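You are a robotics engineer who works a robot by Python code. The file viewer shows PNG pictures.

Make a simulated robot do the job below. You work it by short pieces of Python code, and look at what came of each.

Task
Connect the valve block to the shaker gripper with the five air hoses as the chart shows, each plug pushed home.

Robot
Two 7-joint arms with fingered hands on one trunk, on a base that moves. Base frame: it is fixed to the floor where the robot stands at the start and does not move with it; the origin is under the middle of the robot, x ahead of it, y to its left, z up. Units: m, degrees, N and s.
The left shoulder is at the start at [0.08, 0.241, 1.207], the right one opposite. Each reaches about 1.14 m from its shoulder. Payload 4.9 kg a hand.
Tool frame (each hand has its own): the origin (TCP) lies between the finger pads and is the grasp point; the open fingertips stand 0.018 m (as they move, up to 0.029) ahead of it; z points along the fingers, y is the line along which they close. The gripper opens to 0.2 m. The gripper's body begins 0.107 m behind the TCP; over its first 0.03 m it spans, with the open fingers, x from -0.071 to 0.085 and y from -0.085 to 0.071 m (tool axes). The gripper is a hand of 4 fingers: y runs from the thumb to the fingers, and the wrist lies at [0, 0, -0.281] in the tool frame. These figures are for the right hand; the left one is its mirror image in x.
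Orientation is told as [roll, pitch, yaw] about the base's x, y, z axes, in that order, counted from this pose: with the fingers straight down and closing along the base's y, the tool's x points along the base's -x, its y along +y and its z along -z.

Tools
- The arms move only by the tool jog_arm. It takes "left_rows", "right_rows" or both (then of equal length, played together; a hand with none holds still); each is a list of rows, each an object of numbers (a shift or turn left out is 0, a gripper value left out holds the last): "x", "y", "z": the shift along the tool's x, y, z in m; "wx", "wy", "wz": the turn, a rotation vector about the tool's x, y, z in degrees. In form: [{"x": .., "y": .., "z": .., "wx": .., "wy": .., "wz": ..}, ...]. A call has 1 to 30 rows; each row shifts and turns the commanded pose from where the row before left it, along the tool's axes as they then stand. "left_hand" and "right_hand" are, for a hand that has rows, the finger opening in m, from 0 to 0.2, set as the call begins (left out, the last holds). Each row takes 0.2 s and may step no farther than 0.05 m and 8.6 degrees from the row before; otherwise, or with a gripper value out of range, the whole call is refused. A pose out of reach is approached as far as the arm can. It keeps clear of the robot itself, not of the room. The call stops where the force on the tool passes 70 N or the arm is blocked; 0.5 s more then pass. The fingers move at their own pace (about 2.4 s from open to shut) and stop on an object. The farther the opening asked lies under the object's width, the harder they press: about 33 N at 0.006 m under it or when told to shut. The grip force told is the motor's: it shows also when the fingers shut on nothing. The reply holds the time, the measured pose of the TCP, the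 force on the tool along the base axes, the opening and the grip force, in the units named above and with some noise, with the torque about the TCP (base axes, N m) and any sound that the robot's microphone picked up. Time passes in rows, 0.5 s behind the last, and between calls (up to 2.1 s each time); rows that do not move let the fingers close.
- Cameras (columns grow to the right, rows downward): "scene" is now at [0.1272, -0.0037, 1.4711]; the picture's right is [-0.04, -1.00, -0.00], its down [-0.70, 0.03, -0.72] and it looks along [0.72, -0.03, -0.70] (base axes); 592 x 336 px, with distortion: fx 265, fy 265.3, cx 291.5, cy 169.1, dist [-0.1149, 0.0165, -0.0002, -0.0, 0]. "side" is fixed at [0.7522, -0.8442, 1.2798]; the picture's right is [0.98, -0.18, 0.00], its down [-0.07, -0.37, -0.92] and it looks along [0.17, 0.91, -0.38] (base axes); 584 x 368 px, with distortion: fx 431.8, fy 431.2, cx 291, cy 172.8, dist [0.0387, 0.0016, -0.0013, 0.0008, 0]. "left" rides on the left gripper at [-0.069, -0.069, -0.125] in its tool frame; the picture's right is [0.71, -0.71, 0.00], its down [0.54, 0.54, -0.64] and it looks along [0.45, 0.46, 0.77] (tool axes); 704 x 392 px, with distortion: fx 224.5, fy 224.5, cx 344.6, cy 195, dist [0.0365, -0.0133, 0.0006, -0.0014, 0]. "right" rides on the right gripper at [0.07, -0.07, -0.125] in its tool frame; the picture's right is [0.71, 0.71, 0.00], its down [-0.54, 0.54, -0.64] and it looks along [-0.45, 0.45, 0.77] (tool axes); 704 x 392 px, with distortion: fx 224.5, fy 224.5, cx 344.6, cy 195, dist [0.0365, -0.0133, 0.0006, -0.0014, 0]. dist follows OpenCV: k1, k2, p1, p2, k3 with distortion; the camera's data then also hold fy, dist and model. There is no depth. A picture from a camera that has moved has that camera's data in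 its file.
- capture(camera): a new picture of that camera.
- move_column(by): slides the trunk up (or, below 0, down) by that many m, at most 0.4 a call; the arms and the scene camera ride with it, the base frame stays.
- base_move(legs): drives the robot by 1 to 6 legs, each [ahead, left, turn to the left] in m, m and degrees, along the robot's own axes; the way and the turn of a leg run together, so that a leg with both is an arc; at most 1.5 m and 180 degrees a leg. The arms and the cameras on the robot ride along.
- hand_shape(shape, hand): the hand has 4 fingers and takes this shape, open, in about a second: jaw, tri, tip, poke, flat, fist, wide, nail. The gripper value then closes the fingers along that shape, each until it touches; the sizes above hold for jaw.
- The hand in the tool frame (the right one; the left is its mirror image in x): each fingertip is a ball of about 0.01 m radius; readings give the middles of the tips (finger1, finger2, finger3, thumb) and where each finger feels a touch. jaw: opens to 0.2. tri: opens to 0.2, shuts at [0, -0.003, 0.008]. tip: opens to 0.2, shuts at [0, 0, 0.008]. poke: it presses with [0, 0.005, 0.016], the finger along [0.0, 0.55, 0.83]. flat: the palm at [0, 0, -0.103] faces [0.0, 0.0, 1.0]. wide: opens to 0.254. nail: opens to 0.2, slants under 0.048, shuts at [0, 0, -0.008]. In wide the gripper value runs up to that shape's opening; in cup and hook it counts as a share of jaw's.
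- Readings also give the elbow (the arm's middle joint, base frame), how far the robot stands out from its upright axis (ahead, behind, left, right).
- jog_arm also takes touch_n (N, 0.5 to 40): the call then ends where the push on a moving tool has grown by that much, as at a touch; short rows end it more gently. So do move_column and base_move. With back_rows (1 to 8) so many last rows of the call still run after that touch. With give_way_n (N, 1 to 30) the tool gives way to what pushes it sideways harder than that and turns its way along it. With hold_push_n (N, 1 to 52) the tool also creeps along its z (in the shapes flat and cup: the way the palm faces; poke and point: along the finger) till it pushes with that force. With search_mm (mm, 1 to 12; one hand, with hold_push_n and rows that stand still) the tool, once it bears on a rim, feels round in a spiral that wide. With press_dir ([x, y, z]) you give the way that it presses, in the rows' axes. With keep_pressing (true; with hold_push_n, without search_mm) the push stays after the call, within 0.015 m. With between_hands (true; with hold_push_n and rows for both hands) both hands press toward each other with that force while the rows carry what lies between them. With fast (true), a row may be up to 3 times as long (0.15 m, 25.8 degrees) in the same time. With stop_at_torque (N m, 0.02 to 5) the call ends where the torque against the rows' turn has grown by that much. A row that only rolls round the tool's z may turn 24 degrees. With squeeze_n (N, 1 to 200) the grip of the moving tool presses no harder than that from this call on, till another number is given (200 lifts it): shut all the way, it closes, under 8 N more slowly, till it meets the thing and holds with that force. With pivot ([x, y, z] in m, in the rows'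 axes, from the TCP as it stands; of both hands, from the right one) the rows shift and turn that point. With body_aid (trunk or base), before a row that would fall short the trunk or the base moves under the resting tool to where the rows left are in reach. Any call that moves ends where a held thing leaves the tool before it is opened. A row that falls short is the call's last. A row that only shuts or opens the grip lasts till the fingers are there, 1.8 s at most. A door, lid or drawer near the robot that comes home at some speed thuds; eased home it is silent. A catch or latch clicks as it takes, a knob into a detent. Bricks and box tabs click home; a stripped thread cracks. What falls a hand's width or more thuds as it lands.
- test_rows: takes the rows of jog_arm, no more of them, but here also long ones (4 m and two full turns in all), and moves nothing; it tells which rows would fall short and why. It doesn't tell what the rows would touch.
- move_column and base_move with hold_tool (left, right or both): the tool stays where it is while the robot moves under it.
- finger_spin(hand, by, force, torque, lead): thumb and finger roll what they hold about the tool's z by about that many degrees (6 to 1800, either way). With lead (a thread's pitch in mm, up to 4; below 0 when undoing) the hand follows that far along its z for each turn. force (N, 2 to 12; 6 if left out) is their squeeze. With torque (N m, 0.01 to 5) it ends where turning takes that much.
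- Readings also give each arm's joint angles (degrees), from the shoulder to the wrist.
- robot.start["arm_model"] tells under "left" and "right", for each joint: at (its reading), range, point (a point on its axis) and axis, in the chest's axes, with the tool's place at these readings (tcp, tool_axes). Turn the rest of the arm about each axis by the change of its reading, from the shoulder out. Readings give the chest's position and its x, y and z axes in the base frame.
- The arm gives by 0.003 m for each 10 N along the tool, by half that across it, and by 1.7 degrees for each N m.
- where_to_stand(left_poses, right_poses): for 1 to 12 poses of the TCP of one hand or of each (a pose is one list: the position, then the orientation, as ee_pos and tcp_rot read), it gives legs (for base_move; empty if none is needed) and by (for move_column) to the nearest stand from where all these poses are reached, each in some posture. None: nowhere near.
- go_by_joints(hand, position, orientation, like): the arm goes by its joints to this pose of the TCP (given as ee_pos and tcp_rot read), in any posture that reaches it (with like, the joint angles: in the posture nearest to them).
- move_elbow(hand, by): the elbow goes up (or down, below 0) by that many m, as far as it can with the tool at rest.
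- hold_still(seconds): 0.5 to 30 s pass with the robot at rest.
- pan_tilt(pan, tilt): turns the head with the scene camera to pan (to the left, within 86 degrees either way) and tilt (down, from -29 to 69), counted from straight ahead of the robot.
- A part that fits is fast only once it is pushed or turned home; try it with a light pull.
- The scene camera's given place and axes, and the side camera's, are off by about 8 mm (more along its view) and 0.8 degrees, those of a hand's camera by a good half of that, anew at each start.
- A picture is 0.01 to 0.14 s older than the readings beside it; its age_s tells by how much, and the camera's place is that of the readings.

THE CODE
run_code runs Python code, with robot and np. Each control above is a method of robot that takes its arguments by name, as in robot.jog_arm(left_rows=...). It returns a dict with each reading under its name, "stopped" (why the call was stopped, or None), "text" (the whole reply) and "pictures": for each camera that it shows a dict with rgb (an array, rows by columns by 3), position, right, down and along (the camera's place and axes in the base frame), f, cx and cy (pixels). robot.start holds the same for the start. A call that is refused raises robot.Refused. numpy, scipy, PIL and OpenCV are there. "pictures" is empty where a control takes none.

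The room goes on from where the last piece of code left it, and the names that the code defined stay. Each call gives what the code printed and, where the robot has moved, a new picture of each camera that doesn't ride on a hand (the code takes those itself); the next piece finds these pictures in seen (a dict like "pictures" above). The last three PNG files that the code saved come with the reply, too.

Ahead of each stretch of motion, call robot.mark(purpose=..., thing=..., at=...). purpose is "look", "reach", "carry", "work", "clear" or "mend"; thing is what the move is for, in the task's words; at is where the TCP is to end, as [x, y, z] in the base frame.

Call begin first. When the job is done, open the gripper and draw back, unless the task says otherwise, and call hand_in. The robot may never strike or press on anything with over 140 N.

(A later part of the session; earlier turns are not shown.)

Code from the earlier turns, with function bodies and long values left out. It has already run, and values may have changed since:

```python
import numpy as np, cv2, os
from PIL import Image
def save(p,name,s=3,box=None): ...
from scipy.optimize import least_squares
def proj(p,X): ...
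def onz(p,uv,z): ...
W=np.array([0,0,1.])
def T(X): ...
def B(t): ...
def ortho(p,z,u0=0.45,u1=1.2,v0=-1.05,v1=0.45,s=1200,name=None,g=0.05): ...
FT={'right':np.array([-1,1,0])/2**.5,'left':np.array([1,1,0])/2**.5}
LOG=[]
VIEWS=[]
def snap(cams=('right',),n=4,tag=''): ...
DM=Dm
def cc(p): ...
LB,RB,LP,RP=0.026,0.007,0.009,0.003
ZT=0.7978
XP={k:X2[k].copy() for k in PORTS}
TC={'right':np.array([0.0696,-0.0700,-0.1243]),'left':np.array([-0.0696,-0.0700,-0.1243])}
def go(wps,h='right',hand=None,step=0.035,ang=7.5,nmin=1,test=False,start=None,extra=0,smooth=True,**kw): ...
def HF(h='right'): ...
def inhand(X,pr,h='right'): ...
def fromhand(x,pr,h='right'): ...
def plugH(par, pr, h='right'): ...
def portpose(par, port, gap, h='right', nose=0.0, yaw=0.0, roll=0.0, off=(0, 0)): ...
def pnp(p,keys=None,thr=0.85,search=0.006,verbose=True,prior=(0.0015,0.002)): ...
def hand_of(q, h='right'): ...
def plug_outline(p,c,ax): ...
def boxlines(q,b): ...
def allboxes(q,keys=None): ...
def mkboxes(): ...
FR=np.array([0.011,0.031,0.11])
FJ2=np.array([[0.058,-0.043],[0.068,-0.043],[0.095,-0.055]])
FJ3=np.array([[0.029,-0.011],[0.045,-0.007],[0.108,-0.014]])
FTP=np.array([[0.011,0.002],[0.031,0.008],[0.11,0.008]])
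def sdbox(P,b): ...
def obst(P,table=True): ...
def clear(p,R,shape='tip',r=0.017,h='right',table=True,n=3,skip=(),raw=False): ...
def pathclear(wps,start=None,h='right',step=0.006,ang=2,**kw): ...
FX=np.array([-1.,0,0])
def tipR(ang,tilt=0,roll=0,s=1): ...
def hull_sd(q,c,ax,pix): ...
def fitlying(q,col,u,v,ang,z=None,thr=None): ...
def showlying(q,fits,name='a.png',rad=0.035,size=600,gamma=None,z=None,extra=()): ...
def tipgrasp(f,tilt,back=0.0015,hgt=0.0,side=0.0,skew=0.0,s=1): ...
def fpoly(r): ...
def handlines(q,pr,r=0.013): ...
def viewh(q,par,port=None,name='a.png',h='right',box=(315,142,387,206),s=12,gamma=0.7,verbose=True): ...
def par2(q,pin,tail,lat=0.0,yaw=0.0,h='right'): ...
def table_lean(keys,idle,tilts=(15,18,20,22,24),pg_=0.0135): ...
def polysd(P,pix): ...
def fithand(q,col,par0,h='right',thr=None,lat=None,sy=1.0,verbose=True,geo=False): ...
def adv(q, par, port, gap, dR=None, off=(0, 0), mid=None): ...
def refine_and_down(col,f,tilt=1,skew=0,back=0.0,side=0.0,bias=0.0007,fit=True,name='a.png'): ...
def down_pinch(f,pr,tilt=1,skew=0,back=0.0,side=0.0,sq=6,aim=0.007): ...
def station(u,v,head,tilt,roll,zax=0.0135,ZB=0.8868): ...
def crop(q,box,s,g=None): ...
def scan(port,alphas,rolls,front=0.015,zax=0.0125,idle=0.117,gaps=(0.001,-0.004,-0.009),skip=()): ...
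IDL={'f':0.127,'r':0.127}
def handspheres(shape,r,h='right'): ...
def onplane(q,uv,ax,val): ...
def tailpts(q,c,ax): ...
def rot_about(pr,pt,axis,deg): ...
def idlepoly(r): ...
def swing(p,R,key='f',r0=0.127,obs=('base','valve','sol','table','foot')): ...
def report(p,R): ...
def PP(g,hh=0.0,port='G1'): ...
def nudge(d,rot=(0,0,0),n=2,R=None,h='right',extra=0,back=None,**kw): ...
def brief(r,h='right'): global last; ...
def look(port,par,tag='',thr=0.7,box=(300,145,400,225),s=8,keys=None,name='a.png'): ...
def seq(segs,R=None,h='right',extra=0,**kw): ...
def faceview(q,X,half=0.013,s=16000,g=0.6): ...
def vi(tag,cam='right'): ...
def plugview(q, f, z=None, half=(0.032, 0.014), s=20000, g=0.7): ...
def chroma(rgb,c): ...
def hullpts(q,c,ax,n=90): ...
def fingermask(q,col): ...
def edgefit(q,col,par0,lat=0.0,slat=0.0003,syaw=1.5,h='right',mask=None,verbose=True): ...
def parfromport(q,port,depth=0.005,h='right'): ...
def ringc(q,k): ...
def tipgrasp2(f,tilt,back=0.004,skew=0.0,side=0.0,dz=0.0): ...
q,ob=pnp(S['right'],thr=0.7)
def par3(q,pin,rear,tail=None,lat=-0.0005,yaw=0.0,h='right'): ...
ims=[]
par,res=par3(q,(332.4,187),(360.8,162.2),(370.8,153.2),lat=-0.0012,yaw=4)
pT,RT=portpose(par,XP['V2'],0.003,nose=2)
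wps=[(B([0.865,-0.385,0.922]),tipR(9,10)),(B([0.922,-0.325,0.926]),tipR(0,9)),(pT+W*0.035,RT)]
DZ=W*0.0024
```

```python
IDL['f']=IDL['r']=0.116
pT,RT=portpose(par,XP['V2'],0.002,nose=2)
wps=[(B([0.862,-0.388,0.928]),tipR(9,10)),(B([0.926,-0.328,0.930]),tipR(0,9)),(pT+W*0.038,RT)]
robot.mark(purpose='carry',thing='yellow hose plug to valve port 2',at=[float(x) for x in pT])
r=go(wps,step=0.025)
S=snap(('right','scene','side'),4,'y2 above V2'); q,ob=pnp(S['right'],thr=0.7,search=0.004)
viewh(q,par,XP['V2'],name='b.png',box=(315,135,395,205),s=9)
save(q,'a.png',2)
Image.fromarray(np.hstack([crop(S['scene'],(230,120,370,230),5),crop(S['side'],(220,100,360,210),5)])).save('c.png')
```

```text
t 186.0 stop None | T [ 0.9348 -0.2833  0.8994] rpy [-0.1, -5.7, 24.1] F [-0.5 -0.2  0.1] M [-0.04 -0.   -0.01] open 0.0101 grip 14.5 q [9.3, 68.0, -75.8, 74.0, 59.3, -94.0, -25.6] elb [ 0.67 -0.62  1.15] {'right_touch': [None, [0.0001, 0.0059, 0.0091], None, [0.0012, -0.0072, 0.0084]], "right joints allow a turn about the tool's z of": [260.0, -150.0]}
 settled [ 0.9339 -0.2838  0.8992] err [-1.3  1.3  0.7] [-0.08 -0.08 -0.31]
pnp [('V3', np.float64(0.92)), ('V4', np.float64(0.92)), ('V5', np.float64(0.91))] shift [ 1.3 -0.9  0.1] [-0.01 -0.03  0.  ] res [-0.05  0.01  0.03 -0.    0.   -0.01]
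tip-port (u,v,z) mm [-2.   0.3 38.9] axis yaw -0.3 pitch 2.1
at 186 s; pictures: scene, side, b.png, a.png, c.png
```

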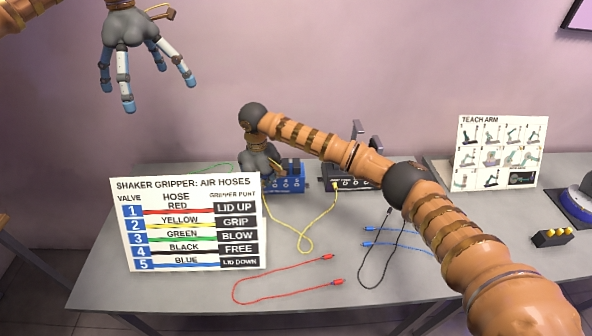

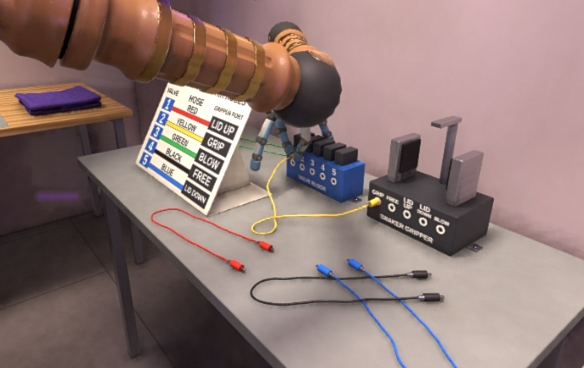

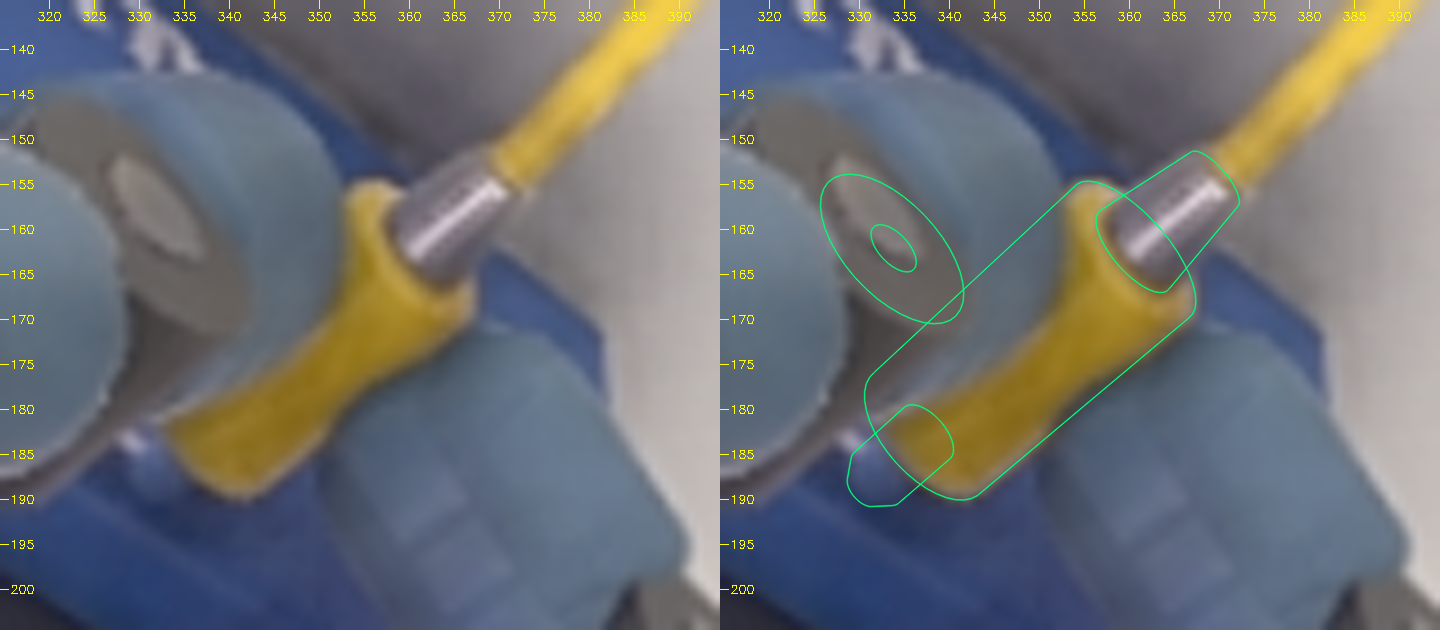

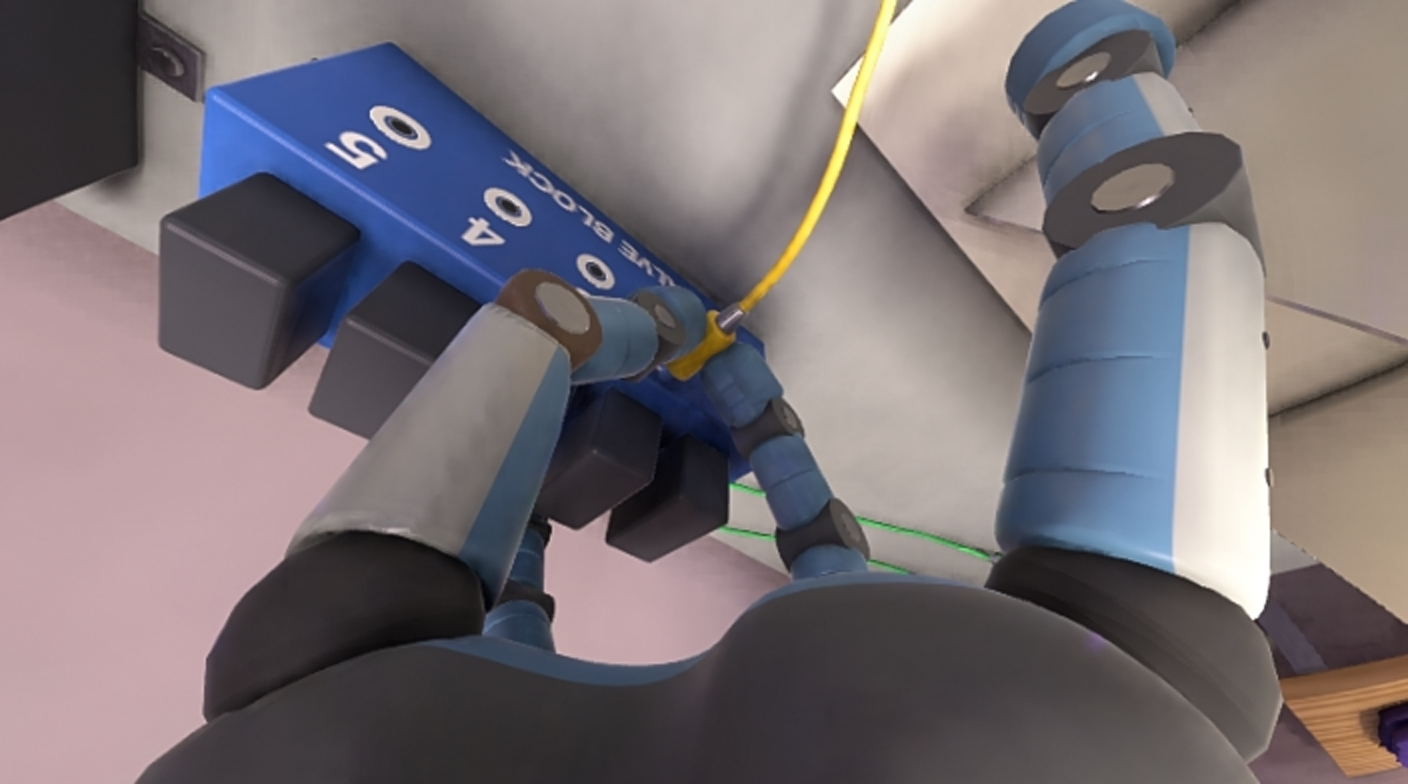

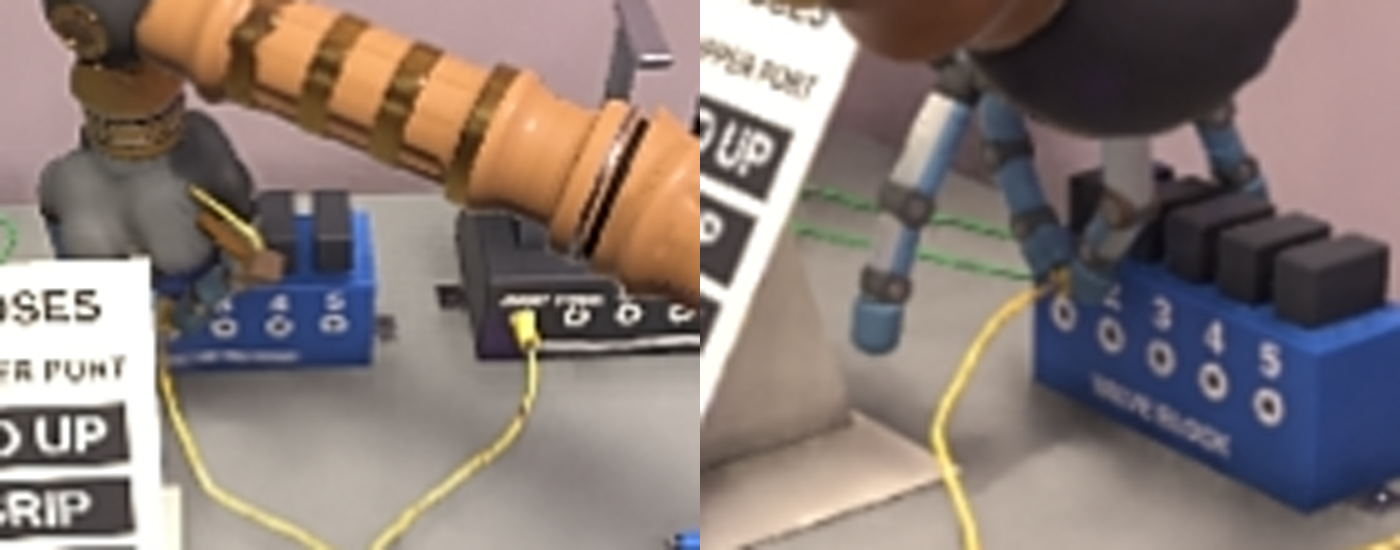

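```python
r=seq([((0,0,-2),2),((0.3,-0.3,-22),5),((0,0,-15),5)],squeeze_n=3.5,touch_n=3)
q=look('V2',par,'V2 a',box=(315,135,395,205),s=9)
S=snap(('side',),4); Image.fromarray(crop(S['side'],(240,110,350,200),9)).save('b.png')
```

```text
t 188.6 T [ 0.938  -0.2851  0.8733] [-0.1, -5.9, 24.2] F [ 0.2 -0.1  0.1] M [0.01 0.02 0.02] open 0.0089 grip 2.9 stop stopped in row 10 (right hand): the force on the tool changed by as much as was asked; the commanded pose now lies on the row's line, as far along as the tool got heard None
   touch [None, None, [-97.8, -0.1, -41.1], None] tips [[131.3, 0.6, -1.8], [0.1, 9.5, 5.6], [-132.1, 0.2, -3.7], [0.0, -10.9, 6.5]]
pnp [('V4', np.float64(0.92)), ('V5', np.float64(0.91))] shift [ 1.5 -0.6 -0.7] [-0.01 -0.   -0.01] res [-0.03 -0.03  0.02  0.03]
tip-port (u,v,z) mm [-0.1 -1.3 12.6] axis yaw -0.3 pitch 2.2
at 190 s; pictures: scene, side, a.png, b.png
```

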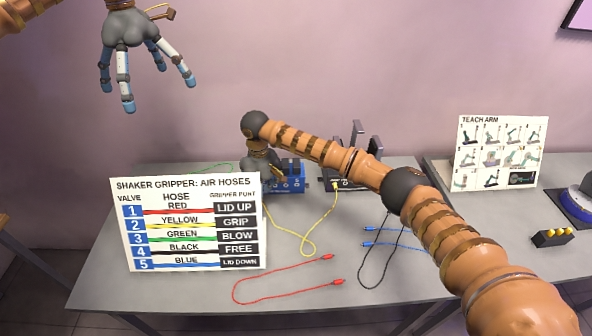

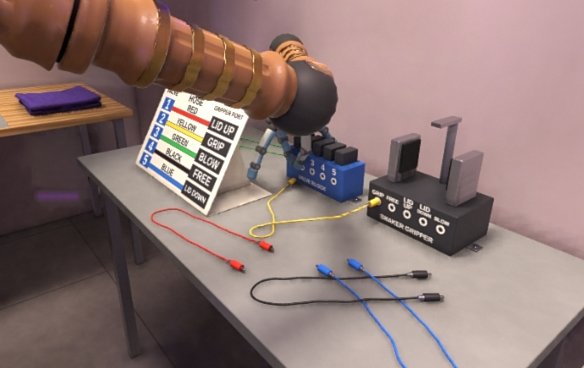

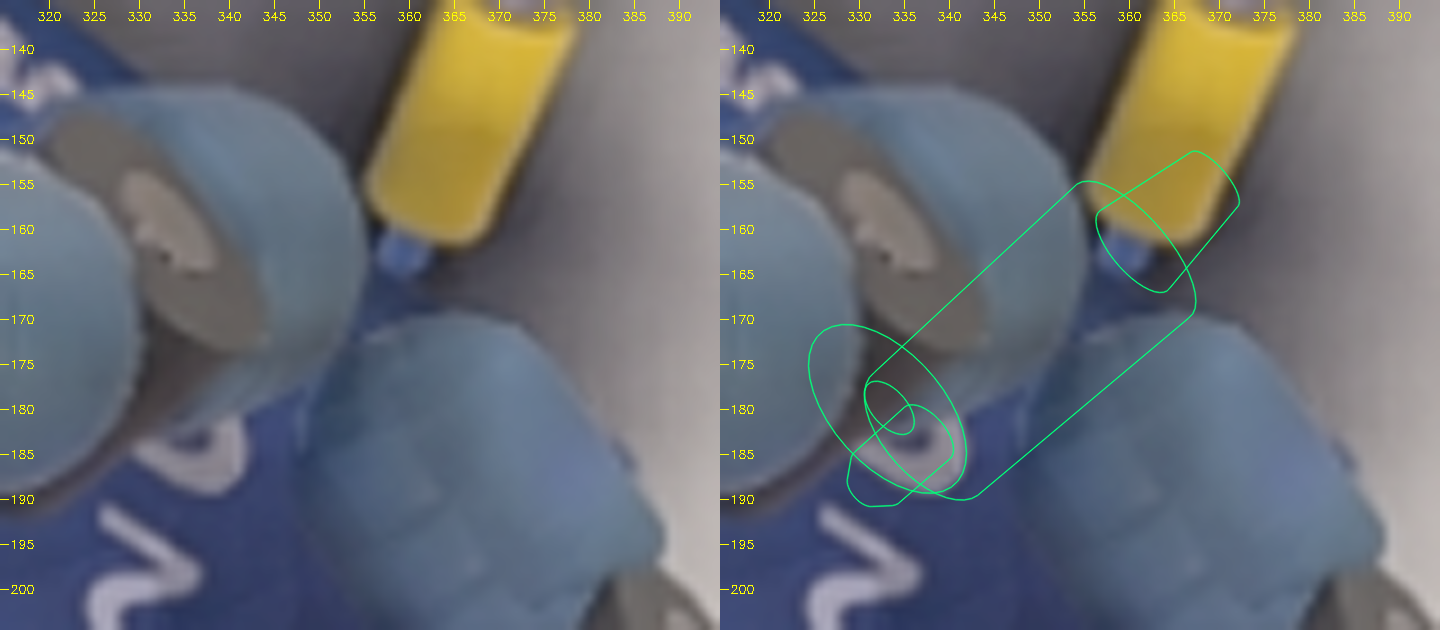

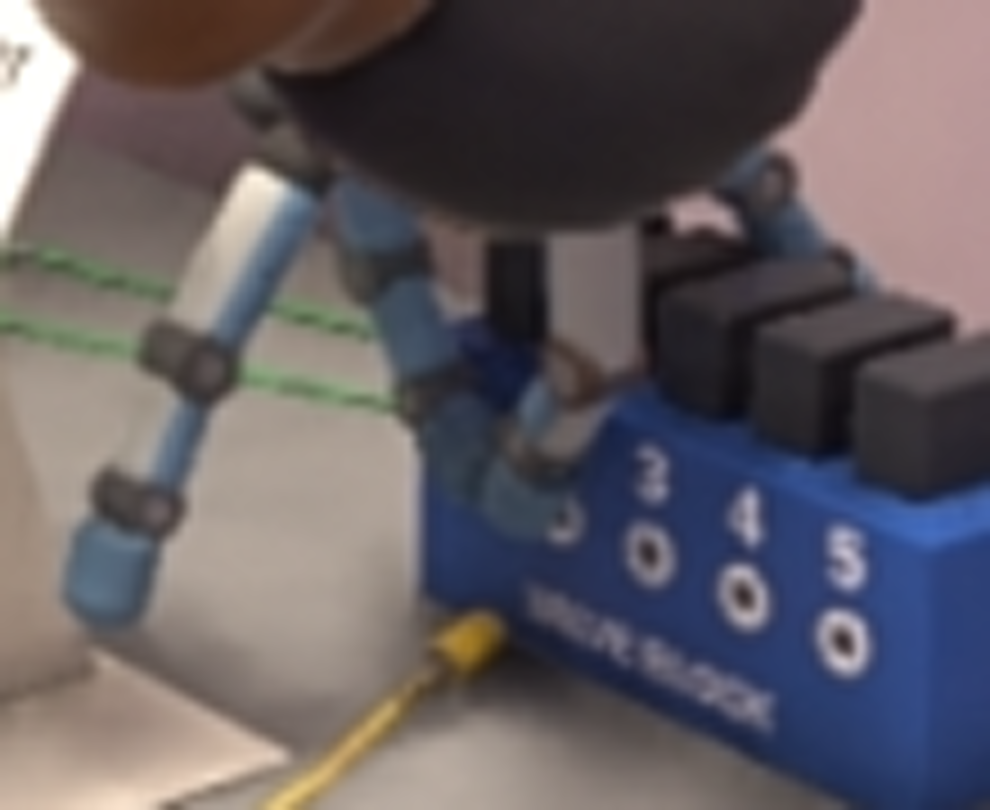

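```python
S=snap(('right','scene','side'),4,'y2 dropped'); q,ob=pnp(S['right'],thr=0.7,search=0.004)
c0=onz(q,(367,148),ZT+RB); print(T(c0))
c0=T(c0).ravel()
fy=fitlying(q,'y',c0[0],c0[1],22); print(fy)
showlying(q,[fy],rad=0.05,size=700,name='a.png')
ortho(S['scene'],ZT+0.002,0.53,1.17,-0.98,0.0,1300,'b.png')
for r in LOG[-26:]:
    if 'right_ee_pos' in r:
        F=r.get('right_mean force',r['right_force']); tp=np.array(r['right_fingertips'])*1000
        print(r['time_s'],np.round(T(F),1),r['right_opening'],r['right_gripper_force'],np.round(tp[1],1),np.round(tp[3],1))
print(FR,FJ2,FJ3,FTP,sep='\n'); print(FT,FX,TC,DM)
```

```text
pnp [('V4', np.float64(0.89)), ('V5', np.float64(0.87))] shift [-0.1 -0.7  0.1] [ 0.01 -0.01 -0.  ] res [-0. -0. -0.  0.]
[ 0.9397 -0.2691  0.8048]
(np.float64(0.9389777588081318), np.float64(-0.27084791494096594), np.float64(25.867458775861465))
130.0 [-7.1  1.4 11.3] 0.008 4.0 [ 1.5 14.3 -7. ] [  0.5 -13.2  -9.4]
132.8 [-7.7  1.2 11.8] 0.007 4.1 [ 0.1 12.9 -8.1] [ -0.3 -11.8  -9.4]
134.1 [-7.7  1.1 11.5] 0.0068 12.1 [ 0.1 12.9 -8.1] [ -0.3 -11.8  -9.4]
135.4 [-12.2   0.4  11. ] 0.0061 12.0 [ 1.3 13.5 -7.8] [ -0.3 -11.8  -9.4]
142.0 [-6.1  1.7  4.7] 0.0061 12.3 [-1.  12.8 -9.1] [  0.4 -13.6  -6.7]
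143.2 [-7.8  0.6  7.5] 0.0058 12.3 [ 1.2 11.4 -9.1] [  0.4 -13.6  -6.7]
146.2 [-0.6 -1.1  4.5] 0.0209 0.1 [-0.2 19.8 -8.7] [ -0.1 -20.8  -8.1]
147.9 [ 1.7 -0.   4.7] 0.0209 0.2 [-0.2 19.8 -8.7] [ -0.1 -20.8  -8.1]
149.4 [-0.8  0.4  4. ] 0.007 19.5 [ 0.9 13.4 -8.3] [  0.7 -14.2  -8.4]
151.4 [-3.7  0.2  5.6] 0.0062 20.6 [ 4.1 13.5 -7.7] [  0.7 -14.2  -8.4]
155.0 [0.1 1.  0.4] 0.0195 0.0 [-0.4 19.7 -7.7] [  0.  -19.9  -8.5]
157.7 [-12.4   1.3   7. ] 0.0 19.5 [ 1.2  9.9 -8.4] [-0.4 -8.3 -7.5]
161.5 [0.1 0.2 0.7] 0.0162 0.1 [-0.1 17.4 -7.6] [ -0.3 -18.1  -7.3]
163.1 [-0.7 -0.2  0.1] 0.0001 2.2 [ 0.  10.5 -5.7] [-0.8 -9.9 -7.1]
164.4 [-9.8 -0.3  0.2] 0.0001 1.6 [ 1.4 11.3 -6.3] [-0.8 -9.9 -7.1]
167.8 [-11.6  -0.6   0.4] 0.0001 2.0 [ 1.4 11.3 -6.3] [-0.8 -9.9 -7.1]
171.5 [-1.8  0.1 -0.1] 0.0001 1.9 [ 1.4 11.3 -6.3] [-0.8 -9.9 -7.1]
174.6 [-0.1 -0.2  0. ] 0.0292 0.1 [ 0.5 25.3 -8. ] [ -0.3 -25.4  -7. ]
175.5 [ 0.3 -0.1 -0.2] 0.1893 0.1 [ -0.5 108.1   9. ] [   0.  -106.7    8.3]
178.2 [-0.1  0.5 -0.8] 0.041 0.0 [ 0.7 25.6  8.9] [ -0.1 -36.6   8.2]
180.2 [-0.5 -0.4  3.2] 0.0242 0.0 [-0.1 22.2  7.8] [ -0.1 -20.4   8.2]
181.7 [-0.2 -0.2  3.1] 0.0101 14.3 [-0.2 13.3  7.6] [ -0.3 -13.5   6.7]
183.4 [-1.2 -0.3 -0.4] 0.0101 13.9 [-0.2 13.3  7.6] [ -0.3 -13.5   6.7]
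183.4 [-1.2 -0.3 -0.4] 0.0101 13.9 [-0.2 13.3  7.6] [ -0.3 -13.5   6.7]
186.0 [-0.5 -0.2  0.1] 0.0101 14.5 [-0.2 13.3  7.6] [ -0.3 -13.5   6.7]
188.6 [ 0.2 -0.1  0.1] 0.0089 2.9 [0.1 9.5 5.6] [  0.  -10.9   6.5]
[0.011 0.031 0.11 ]
[[ 0.058 -0.043]
 [ 0.068 -0.043]
 [ 0.095 -0.055]]
[[ 0.029 -0.007]
 [ 0.045 -0.007]
 [ 0.108 -0.014]]
[[0.011 0.007]
 [0.031 0.008]
 [0.11  0.008]]
{'right': array([-1.,  0.,  0.]), 'left': array([0.7071, 0.7071, 0.    ])} [-1.  0.  0.] {'right': array([ 0.0696, -0.07  , -0.1243]), 'left': array([-0.0696, -0.07  , -0.1243])} {'side': array([ 0.0022,  0.0022, -0.0014, -0.0056,  0.0033, -0.0059]), 'scene': array([-0.0024,  0.0004,  0.0145,  0.0008,  0.0109,  0.0095]), 'right': array([-0.0049,  0.0046,  0.0007,  0.0058,  0.0008, -0.0037])}
at 193 s; pictures: a.png, b.png
```

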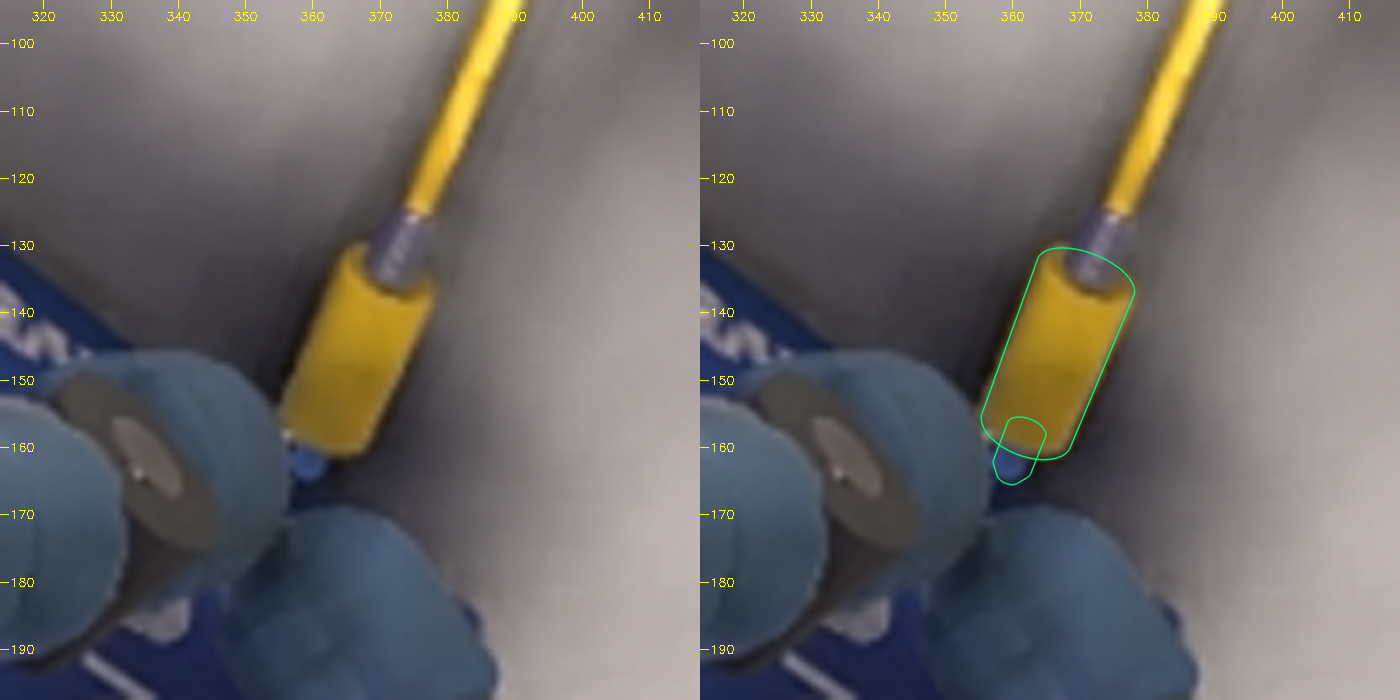

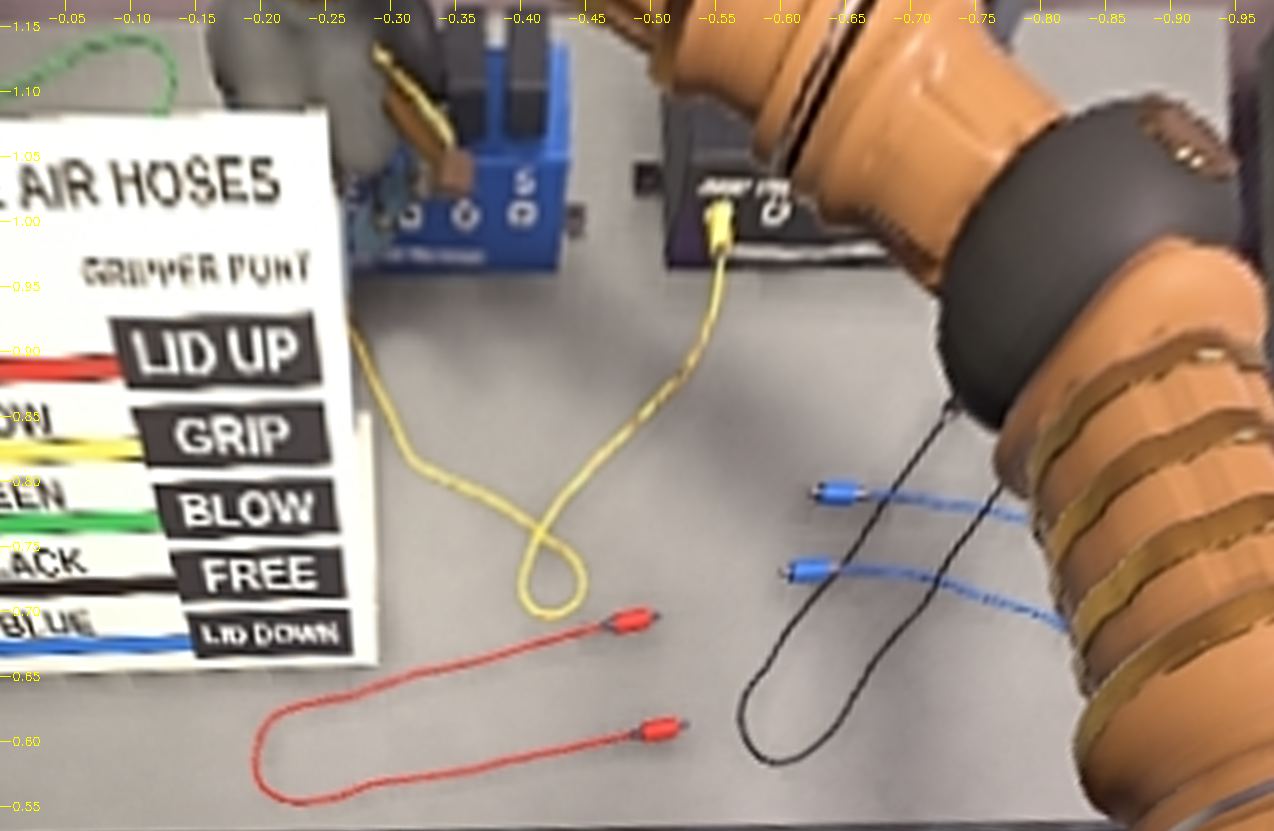

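```python
for i,r in enumerate(LOG[:48]):
    if 'right_ee_pos' in r:
        F=r.get('right_mean force',r['right_force']); tp=np.array(r['right_fingertips'])*1000
        print(i,r['time_s'],np.round(T(r['right_ee_pos']),3),np.round(r['right_tcp_rot'],0),np.round(T(F),0),r['right_opening'],r['right_gripper_force'],np.round(tp).astype(int).tolist(),''.join('T' if t is not None else '.' for t in r.get('right_touch',[])),r.get('heard') or '',(r['stopped'] or '')[:60])
print([ (i,v['cam'],v['tag']) for i,v in enumerate(VIEWS)])
```

```text
, [-130, 0, 0], [0, -13, 7]] .T.T  
20 48.6 [ 0.798 -0.406  0.85 ] [ -0.  -3. 112.] [ 0. -0.  0.] 0.0096 13.7 [[116, 0, 5], [0, 13, 7], [-121, 0, 3], [0, -13, 7]] .T.T  
21 50.1 [ 0.798 -0.406  0.85 ] [ -0.  -3. 112.] [-0.  0. -0.] 0.0096 13.9 [[116, 0, 5], [0, 13, 7], [-121, 0, 3], [0, -13, 7]] .T.T  
22 53.2 [ 0.974 -0.532  0.922] [  0. -21.  41.] [-0.  1.  0.] 0.0086 6.9 [[115, 0, 7], [0, 14, 8], [-121, 0, 5], [0, -12, 8]] .T.T  
23 55.0 [ 0.973 -0.532  0.91 ] [ -0. -23.  41.] [1. 0. 2.] 0.0087 7.1 [[115, 0, 7], [0, 13, 8], [-121, 0, 5], [0, -12, 8]] .T.T  stopped in row 7 (right hand): the force on the tool changed
24 56.0 [ 0.971 -0.531  0.909] [ -0. -23.  41.] [ 1. -0.  5.] 0.0087 7.5 [[115, 0, 7], [0, 13, 8], [-121, 0, 5], [0, -12, 8]] .T.T  
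25 58.2 [ 0.927 -0.542  0.859] [-17. -20.  38.] [ 0. -0.  5.] 0.0088 6.8 [[115, 0, 7], [0, 13, 8], [-122, 0, 4], [0, -12, 8]] .TTT  
26 60.1 [ 0.931 -0.543  0.859] [-17. -20.  37.] [-0.  0. -0.] 0.007 11.4 [[126, 0, 1], [0, 7, 5], [-125, 0, 0], [0, -8, 6]]   stopped in row 4 (right hand): the held thing left the tool;
27 62.8 [ 0.853 -0.551  0.922] [ -3. -12.  41.] [-0. -1. -0.] 0.0003 13.8 [[115, 0, 7], [-1, 8, 8], [-123, 0, 4], [0, -6, 8]]   
28 66.1 [ 0.761 -0.416  0.835] [  0.  -1. 127.] [ 0.  1. -1.] 0.0248 0.1 [[146, 0, -13], [0, 22, 8], [-146, 0, -13], [0, -22, 8]]   
29 67.7 [ 0.757 -0.417  0.818] [ -0.  -1. 129.] [-0.  0.  1.] 0.0261 0.0 [[146, 0, -13], [0, 22, 8], [-146, 0, -13], [0, -23, 8]]   stopped in row 6 (right hand): the force on the tool changed
30 70.1 [ 0.758 -0.418  0.819] [ -0.  -1. 129.] [-0. -0.  3.] 0.0117 6.2 [[116, 0, 7], [0, 14, 8], [-118, -1, 6], [0, -14, 8]] .T.T  
31 73.9 [ 0.949 -0.519  0.928] [-15. -21.  41.] [-0. -0. -0.] 0.0108 5.6 [[138, 0, -6], [-1, 8, 4], [-138, 0, -7], [0, -11, 6]]  thud stopped in row 17 (right hand): the held thing left the tool
32 76.7 [ 0.881 -0.553  0.826] [  0.  -1. 103.] [ 0.  0. -0.] 0.0184 0.1 [[147, 0, -13], [0, 19, 7], [-146, -1, -14], [0, -20, 9]]   
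33 77.4 [ 0.877 -0.553  0.82 ] [  0.  -2. 103.] [0. 0. 2.] 0.019 0.1 [[147, 0, -13], [0, 19, 7], [-146, -1, -14], [0, -19, 7]] ...T  
34 79.3 [ 0.801 -0.52   0.819] [ 0. -2. 78.] [-0.  0.  3.] 0.0203 0.0 [[147, 0, -13], [0, 19, 7], [-146, -1, -14], [0, -20, 8]] .T.T  
35 81.7 [ 0.719 -0.494  0.818] [ 0. -0. 41.] [0. 0. 1.] 0.0473 0.0 [[136, 0, -4], [0, 22, 6], [-134, 0, -4], [0, -34, 5]] ...T  
36 84.7 [ 0.776 -0.443  0.865] [-0. -0. 43.] [1. 0. 0.] 0.0505 0.0 [[146, -1, -15], [0, 35, 7], [-145, 0, -13], [0, -35, 8]]   
37 85.5 [ 0.776 -0.443  0.865] [-0. -0. 43.] [0. 1. 0.] 0.1894 0.0 [[146, -1, -15], [0, 108, 9], [-145, 0, -13], [0, -106, 10]]   
38 89.2 [ 0.8   -0.409  0.838] [ 0.  0. 45.] [ 0. -1. -0.] 0.0252 0.0 [[143, 0, -11], [0, 21, -10], [-146, 0, -13], [0, -22, -8]]   
39 90.8 [ 0.805 -0.465  0.818] [-0.  0. 49.] [-0. -0.  0.] 0.0509 0.0 [[146, 0, -12], [1, 35, -5], [-146, 0, -13], [1, -35, -5]]   
40 92.3 [ 0.804 -0.462  0.815] [-15.   1.  48.] [-1.  0.  0.] 0.0508 0.0 [[146, 0, -12], [1, 35, -5], [-146, 0, -13], [1, -35, -5]]   
41 94.0 [ 0.755 -0.523  0.816] [-15.   1.  48.] [0. 0. 2.] 0.0524 0.1 [[146, 0, -12], [-1, 36, -5], [-146, 0, -13], [1, -35, -5]]   
42 95.8 [ 0.824 -0.439  0.821] [-0.  0. 20.] [-0. -0. -0.] 0.0516 0.0 [[146, 0, -12], [0, 36, -6], [-146, 0, -13], [1, -35, -5]]   
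43 97.3 [ 0.827 -0.439  0.807] [ 0. -0. 20.] [ 1. -0.  1.] 0.0516 0.0 [[146, 0, -12], [0, 36, -6], [-146, 0, -13], [1, -35, -5]]   
44 98.7 [ 0.824 -0.465  0.804] [-0.  0. 26.] [-0.  1. -0.] 0.0224 0.0 [[138, 0, -6], [0, 18, -10], [-138, -1, -7], [0, -17, -10]]   
45 100.0 [ 0.825 -0.465  0.801] [-0.  0. 26.] [-1. -0.  0.] 0.0225 0.1 [[146, -1, -12], [0, 21, -8], [-146, 0, -13], [0, -21, -8]] .T..  stopped in row 3 (right hand): the force on the tool changed
46 101.2 [ 0.822 -0.464  0.803] [-0.  0. 26.] [ 0. -0.  0.] 0.0091 4.1 [[138, 0, -7], [0, 15, -8], [-138, 0, -8], [0, -14, -8]] TTTT  
47 102.5 [ 0.828 -0.47   0.848] [-0. -5. 26.] [ 1. -0. -1.] 0.0071 3.7 [[127, 0, 0], [-1, 15, -7], [-128, 0, 0], [0, -14, -8]] .T.T  
[(0, 'right', 'stand'), (1, 'scene', 'stand'), (2, 'side', 'stand'), (3, 'right', 'way'), (4, 'scene', 'way'), (5, 'side', 'way'), (6, 'right', 'way2'), (7, 'side', 'way2'), (8, 'scene', 'way2'), (9, 'right', 'yA above'), (10, 'scene', 'yA above'), (11, 'side', 'yA above'), (12, 'right', 'yA near'), (13, 'side', 'yA near'), (14, 'right', 'yA down'), (15, 'side', 'yA down'), (16, 'right', 'yA closed'), (17, 'side', 'yA closed'), (18, 'right', 'yA lifted'), (19, 'side', 'yA lifted'), (20, 'scene', 'yA lifted'), (21, 'right', 'G1 pre'), (22, 'side', 'G1 pre'), (23, 'scene', 'G1 pre'), (24, 'right', 'G1 touch'), (25, 'side', 'G1 touch'), (26, 'right', 'after drop'), (27, 'side', 'after drop'), (28, 'scene', 'after drop'), (29, 'right', 'sweep0'), (30, 'side', 'sweep0'), (31, 'scene', 'sweep0'), (32, 'right', 'sweep1'), (33, 'side', 'sweep1'), (34, 'scene', 'sweep1'), (35, 'right', 'tip open'), (36, 'side', 'tip open'), (37, 'scene', 'tip open'), (38, 'right', 'tip above'), (39, 'side', 'tip above'), (40, 'right', 'tip down'), (41, 'side', 'tip down'), (42,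 'right', 'tip closed'), (43, 'side', 'tip closed'), (44, 'right', 'tip lifted'), (45, 'side', 'tip lifted'), (46, 'scene', 'tip lifted'), (47, 'right', 'tip lifted 2'), (48, 'side', 'tip lifted 2'), (49, 'scene', 'tip lifted 2'), (50, 'right', 'station above'), (51, 'side', 'station above'), (52, 'scene', 'station above'), (53, 'right', 'station press'), (54, 'right', 'station press2'), (55, 'right', 'G1 pre2'), (56, 'side', 'G1 pre2'), (57, 'right', 'G1 touch2'), (58, 'side', 'G1 touch2'), (59, 'right', 'after drop2'), (60, 'side', 'after drop2'), (61, 'scene', 'after drop2'), (62, 'right', 'above y'), (63, 'right', 'down'), (64, 'right', 'pinched'), (65, 'right', 'station above'), (66, 'side', 'station above'), (67, 'scene', 'station above'), (68, 'scene', 's41'), (69, 'side', 's41'), (70, 'right', 's41'), (71, 'scene', 's42'), (72, 'side', 's42'), (73, 'right', 's43'), (74, 'right', 'stroke start'), (75, 'right', 'stroke mid'), (76, 'scene', 'stroke mid'), (77, 'side', 'stroke mid'), (78, 'right', 'stroke end'), (79, 'scene', 'stroke end'), (80, 'side', 'stroke end'), (81, 'right', 'nail open'), (82, 'scene', 'nail open'), (83, 'side', 'nail open'), (84, 'right', 'nail 24'), (85, 'scene', 'nail 24'), (86, 'side', 'nail 24'), (87, 'right', 'hook2'), (88, 'right', 'hook2 end'), (89, 'scene', 'hook2 end'), (90, 'right', 'straddle'), (91, 'right', 'nail down'), (92, 'right', 'nail closed'), (93, 'right', 'nail lifted'), (94, 'side', 'nail lifted'), (95, 'right', 'idle test'), (96, 'side', 'idle test'), (97, 'right', 'pivot mid'), (98, 'side', 'pivot mid'), (99, 'right', 'station nail'), (100, 'side', 'station nail'), (101, 'right', 'station nail press'), (102, 'right', 'station nail press2'), (103, 'right', 'station nail after'), (104, 'right', 'G1 pre nail'), (105, 'side',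 'G1 pre nail'), (106, 'right', 'G1 near'), (107, 'right', 'G1 in4'), (108, 'right', 'G1 in4 hi'), (109, 'right', 'G1 in7 hi'), (110, 'right', 'G1 sq12'), (111, 'right', 'G1 push12'), (112, 'right', 'G1 search'), (113, 'right', 'G1 push more'), (114, 'side', 'G1 push more'), (115, 'right', 'G1 opened'), (116, 'side', 'G1 opened'), (117, 'right', 'G1 regrip'), (118, 'right', 'G1 regripped'), (119, 'right', 'G1 pushed'), (120, 'right', 'G1 behind'), (121, 'right', 'G1 shoulder'), (122, 'right', 'G1 shoulder2'), (123, 'right', 'G1 shoulder3'), (124, 'right', 'G1 pulled'), (125, 'right', 'after G1'), (126, 'scene', 'after G1'), (127, 'side', 'after G1'), (128, 'right', 'above y'), (129, 'right', 'y2 down'), (130, 'right', 'y2 pinched'), (131, 'right', 'y2 lifted'), (132, 'right', 'y2 held'), (133, 'scene', 'y2 held'), (134, 'side', 'y2 held'), (135, 'right', 'y2 above V2'), (136, 'scene', 'y2 above V2'), (137, 'side', 'y2 above V2'), (138, 'right', 'V2 a'), (139, 'side', ''), (140, 'right', 'y2 dropped'), (141, 'scene', 'y2 dropped'), (142, 'side', 'y2 dropped')]
at 193 s; pictures: none, as the robot has not moved
```

```python
for i,r in enumerate(LOG[:20]):
    if 'right_ee_pos' in r:
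        F=r.get('right_mean force',r['right_force']); tp=np.array(r['right_fingertips'])*1000
        print(i,r['time_s'],np.round(T(r['right_ee_pos']),3),np.round(r['right_tcp_rot'],0),np.round(T(F),0),r['right_opening'],r['right_gripper_force'],np.round(tp,1).tolist(),[None if t is None else np.round(np.array(t)*1000,1).tolist() for t in r.get('right_touch',[])],r.get('heard') or '',(r['stopped'] or '')[:60])
ims=[crop(VIEWS[i],(290,120,420,230),5,0.7) for i in (14,16,18,21,24,26)]
Image.fromarray(np.vstack([np.hstack(ims[:3]),np.hstack(ims[3:])])).save('a.png')
save(VIEWS[18],'b.png',2)
```

```text
0 1.8 [ 0.406 -0.648  1.152] [0. 0. 0.] [0. 0. 1.] 0.1997 0.1 [[111.2, 0.3, 8.1], [-0.5, 109.1, 7.7], [-111.7, -0.1, 8.4], [-0.3, -110.2, 8.0]] []  
1 3.5 [ 0.406 -0.649  1.251] [0. 0. 0.] [0. 0. 0.] 0.2 0.1 [[109.4, 0.0, 7.6], [-0.5, 109.1, 7.7], [-110.3, -0.1, 7.9], [-0.3, -110.2, 8.0]] []  
2 6.6 [ 0.833 -0.732  1.252] [-0.  0. 28.] [ 0. -0.  0.] 0.2 0.1 [[109.4, 0.0, 7.6], [-0.5, 109.1, 7.7], [-110.3, -0.1, 7.9], [-0.3, -110.2, 8.0]] []  
3 9.8 [ 0.788 -0.529  1.003] [ 0. -0. 53.] [ 1.  1. -1.] 0.0442 0.1 [[25.1, -0.5, 5.5], [-0.1, 25.1, 5.7], [-24.4, 0.0, 5.8], [-0.1, -28.7, 6.2]] []  
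4 12.6 [ 0.81  -0.372  0.867] [ 4. -3. 98.] [ 0. -0. -0.] 0.0444 0.0 [[30.5, -0.4, 8.0], [-0.8, 31.2, 7.7], [-30.9, 0.2, 8.6], [0.2, -31.3, 8.3]] []  
5 13.5 [ 0.813 -0.37   0.832] [ 5. -4. 98.] [ 1. -0.  0.] 0.0444 0.0 [[30.5, -0.4, 8.0], [-0.8, 31.2, 7.7], [-30.9, 0.2, 8.6], [0.2, -31.3, 8.3]] []  
6 15.3 [ 0.811 -0.37   0.823] [ 5. -5. 98.] [ 0. -1.  1.] 0.0444 0.0 [[30.5, -0.4, 8.0], [-0.8, 31.2, 7.7], [-30.9, 0.2, 8.6], [0.2, -31.3, 8.3]] [None, None, None, [5.7, -32.4, 19.0]]  stopped in row 7 (right hand): the force on the tool changed
7 16.6 [ 0.811 -0.37   0.822] [ 4. -5. 98.] [ 1. -1.  8.] 0.0439 0.1 [[30.5, -0.4, 8.0], [-0.8, 31.2, 7.7], [-30.9, 0.2, 8.6], [0.2, -31.3, 8.3]] [[28.9, -6.0, 18.6], None, None, [5.6, -32.1, 19.6]]  
8 17.8 [ 0.811 -0.369  0.821] [ 5. -5. 98.] [ 1. -1.  4.] 0.0271 16.5 [[9.7, 0.5, -0.2], [4.6, 14.7, 4.0], [-14.2, -4.1, 3.1], [0.0, -12.3, 2.3]] [None, [1.5, 10.5, 11.0], [-8.9, -1.7, 9.8], None]  stopped in row 4 (right hand): the held thing left the tool;
9 21.0 [ 0.81  -0.37   0.851] [ 5. -5. 98.] [-1. -0.  1.] 0.0265 15.9 [[9.7, 0.5, -0.2], [4.6, 14.7, 4.0], [-13.5, -4.1, 2.5], [-0.3, -13.3, 3.2]] [None, [0.8, 10.0, 11.1], [-9.2, -2.0, 9.8], None]  
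10 30.0 [ 0.911 -0.545  0.859] [  7.  -7. -11.] [1. 0. 0.] 0.0265 16.4 [[9.7, 0.5, -0.2], [4.6, 14.7, 4.0], [-13.5, -4.1, 2.5], [-0.3, -13.3, 3.2]] [None, [-0.4, 11.6, 10.4], None, None]  
11 32.8 [ 0.923 -0.548  0.86 ] [ 8. -8. -7.] [-1.  0. -0.] 0.0247 16.3 [[7.5, 0.1, -0.2], [-1.4, 11.8, 2.0], [-10.7, -1.1, 1.9], [-0.4, -11.9, 2.9]] [None, None, [-53.5, 4.0, -23.5], None]  stopped in row 7 (right hand): the force on the tool changed
12 34.7 [ 0.925 -0.475  0.82 ] [-0.  0. 28.] [-1. -0.  2.] 0.0202 0.0 [[20.2, -0.4, 8.2], [-0.2, 19.7, 7.6], [-19.6, -0.1, 8.1], [-0.3, -20.2, 8.0]] []  
13 35.7 [ 0.926 -0.474  0.819] [ 0.  0. 28.] [-1.  0.  2.] 0.0199 0.0 [[20.2, -0.4, 8.2], [-0.2, 19.7, 7.6], [-19.6, -0.1, 8.1], [-0.3, -20.2, 8.0]] []  stopped in row 2 (right hand): the force on the tool changed
14 38.2 [ 0.801 -0.48   0.82 ] [-0. -0. 28.] [1. 1. 3.] 0.0198 0.1 [[18.9, 0.7, 8.3], [-0.2, 19.7, 7.6], [-19.6, -0.1, 8.1], [-0.3, -20.2, 8.0]] [[16.9, -0.6, 20.0], None, None, None]  
15 39.9 [ 0.789 -0.501  0.902] [ 0. -0. 54.] [-0. -0. -0.] 0.0204 0.0 [[20.0, 0.2, 7.5], [-0.2, 19.7, 7.6], [-19.6, -0.1, 8.1], [-0.3, -20.2, 8.0]] []  
16 40.8 [ 0.789 -0.501  0.901] [ 0.  0. 53.] [ 0. -0.  0.] 0.1905 0.2 [[140.6, 0.6, -9.1], [-0.1, 108.3, 9.2], [-134.9, -0.4, -5.7], [-0.2, -106.1, 9.3]] []  
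17 43.6 [ 0.795 -0.4    0.838] [  0.  -3. 112.] [-0. -0.  0.] 0.0326 4.3 [[142.5, 0.2, -10.4], [0.1, 23.1, 8.3], [-145.9, 0.0, -12.7], [-0.3, -29.1, 7.7]] []  
18 45.5 [ 0.799 -0.4    0.819] [ -0.  -3. 113.] [-0.  0. -0.] 0.024 0.1 [[146.0, -0.5, -13.2], [0.5, 20.1, 8.5], [-144.7, -0.2, -10.9], [0.7, -22.2, 8.1]] []  stopped in row 6 (right hand): the force on the tool changed
19 47.0 [ 0.799 -0.4    0.819] [ -0.  -3. 112.] [-0.  0.  1.] 0.0096 14.4 [[130.7, 0.1, -1.9], [0.3, 12.9, 7.0], [-130.4, -0.2, -0.1], [0.2, -13.1, 7.3]] [None, [-0.4, 7.0, 9.4], None, [-0.3, -6.5, 9.6]]
at 193 s; pictures: a.png, b.png
```

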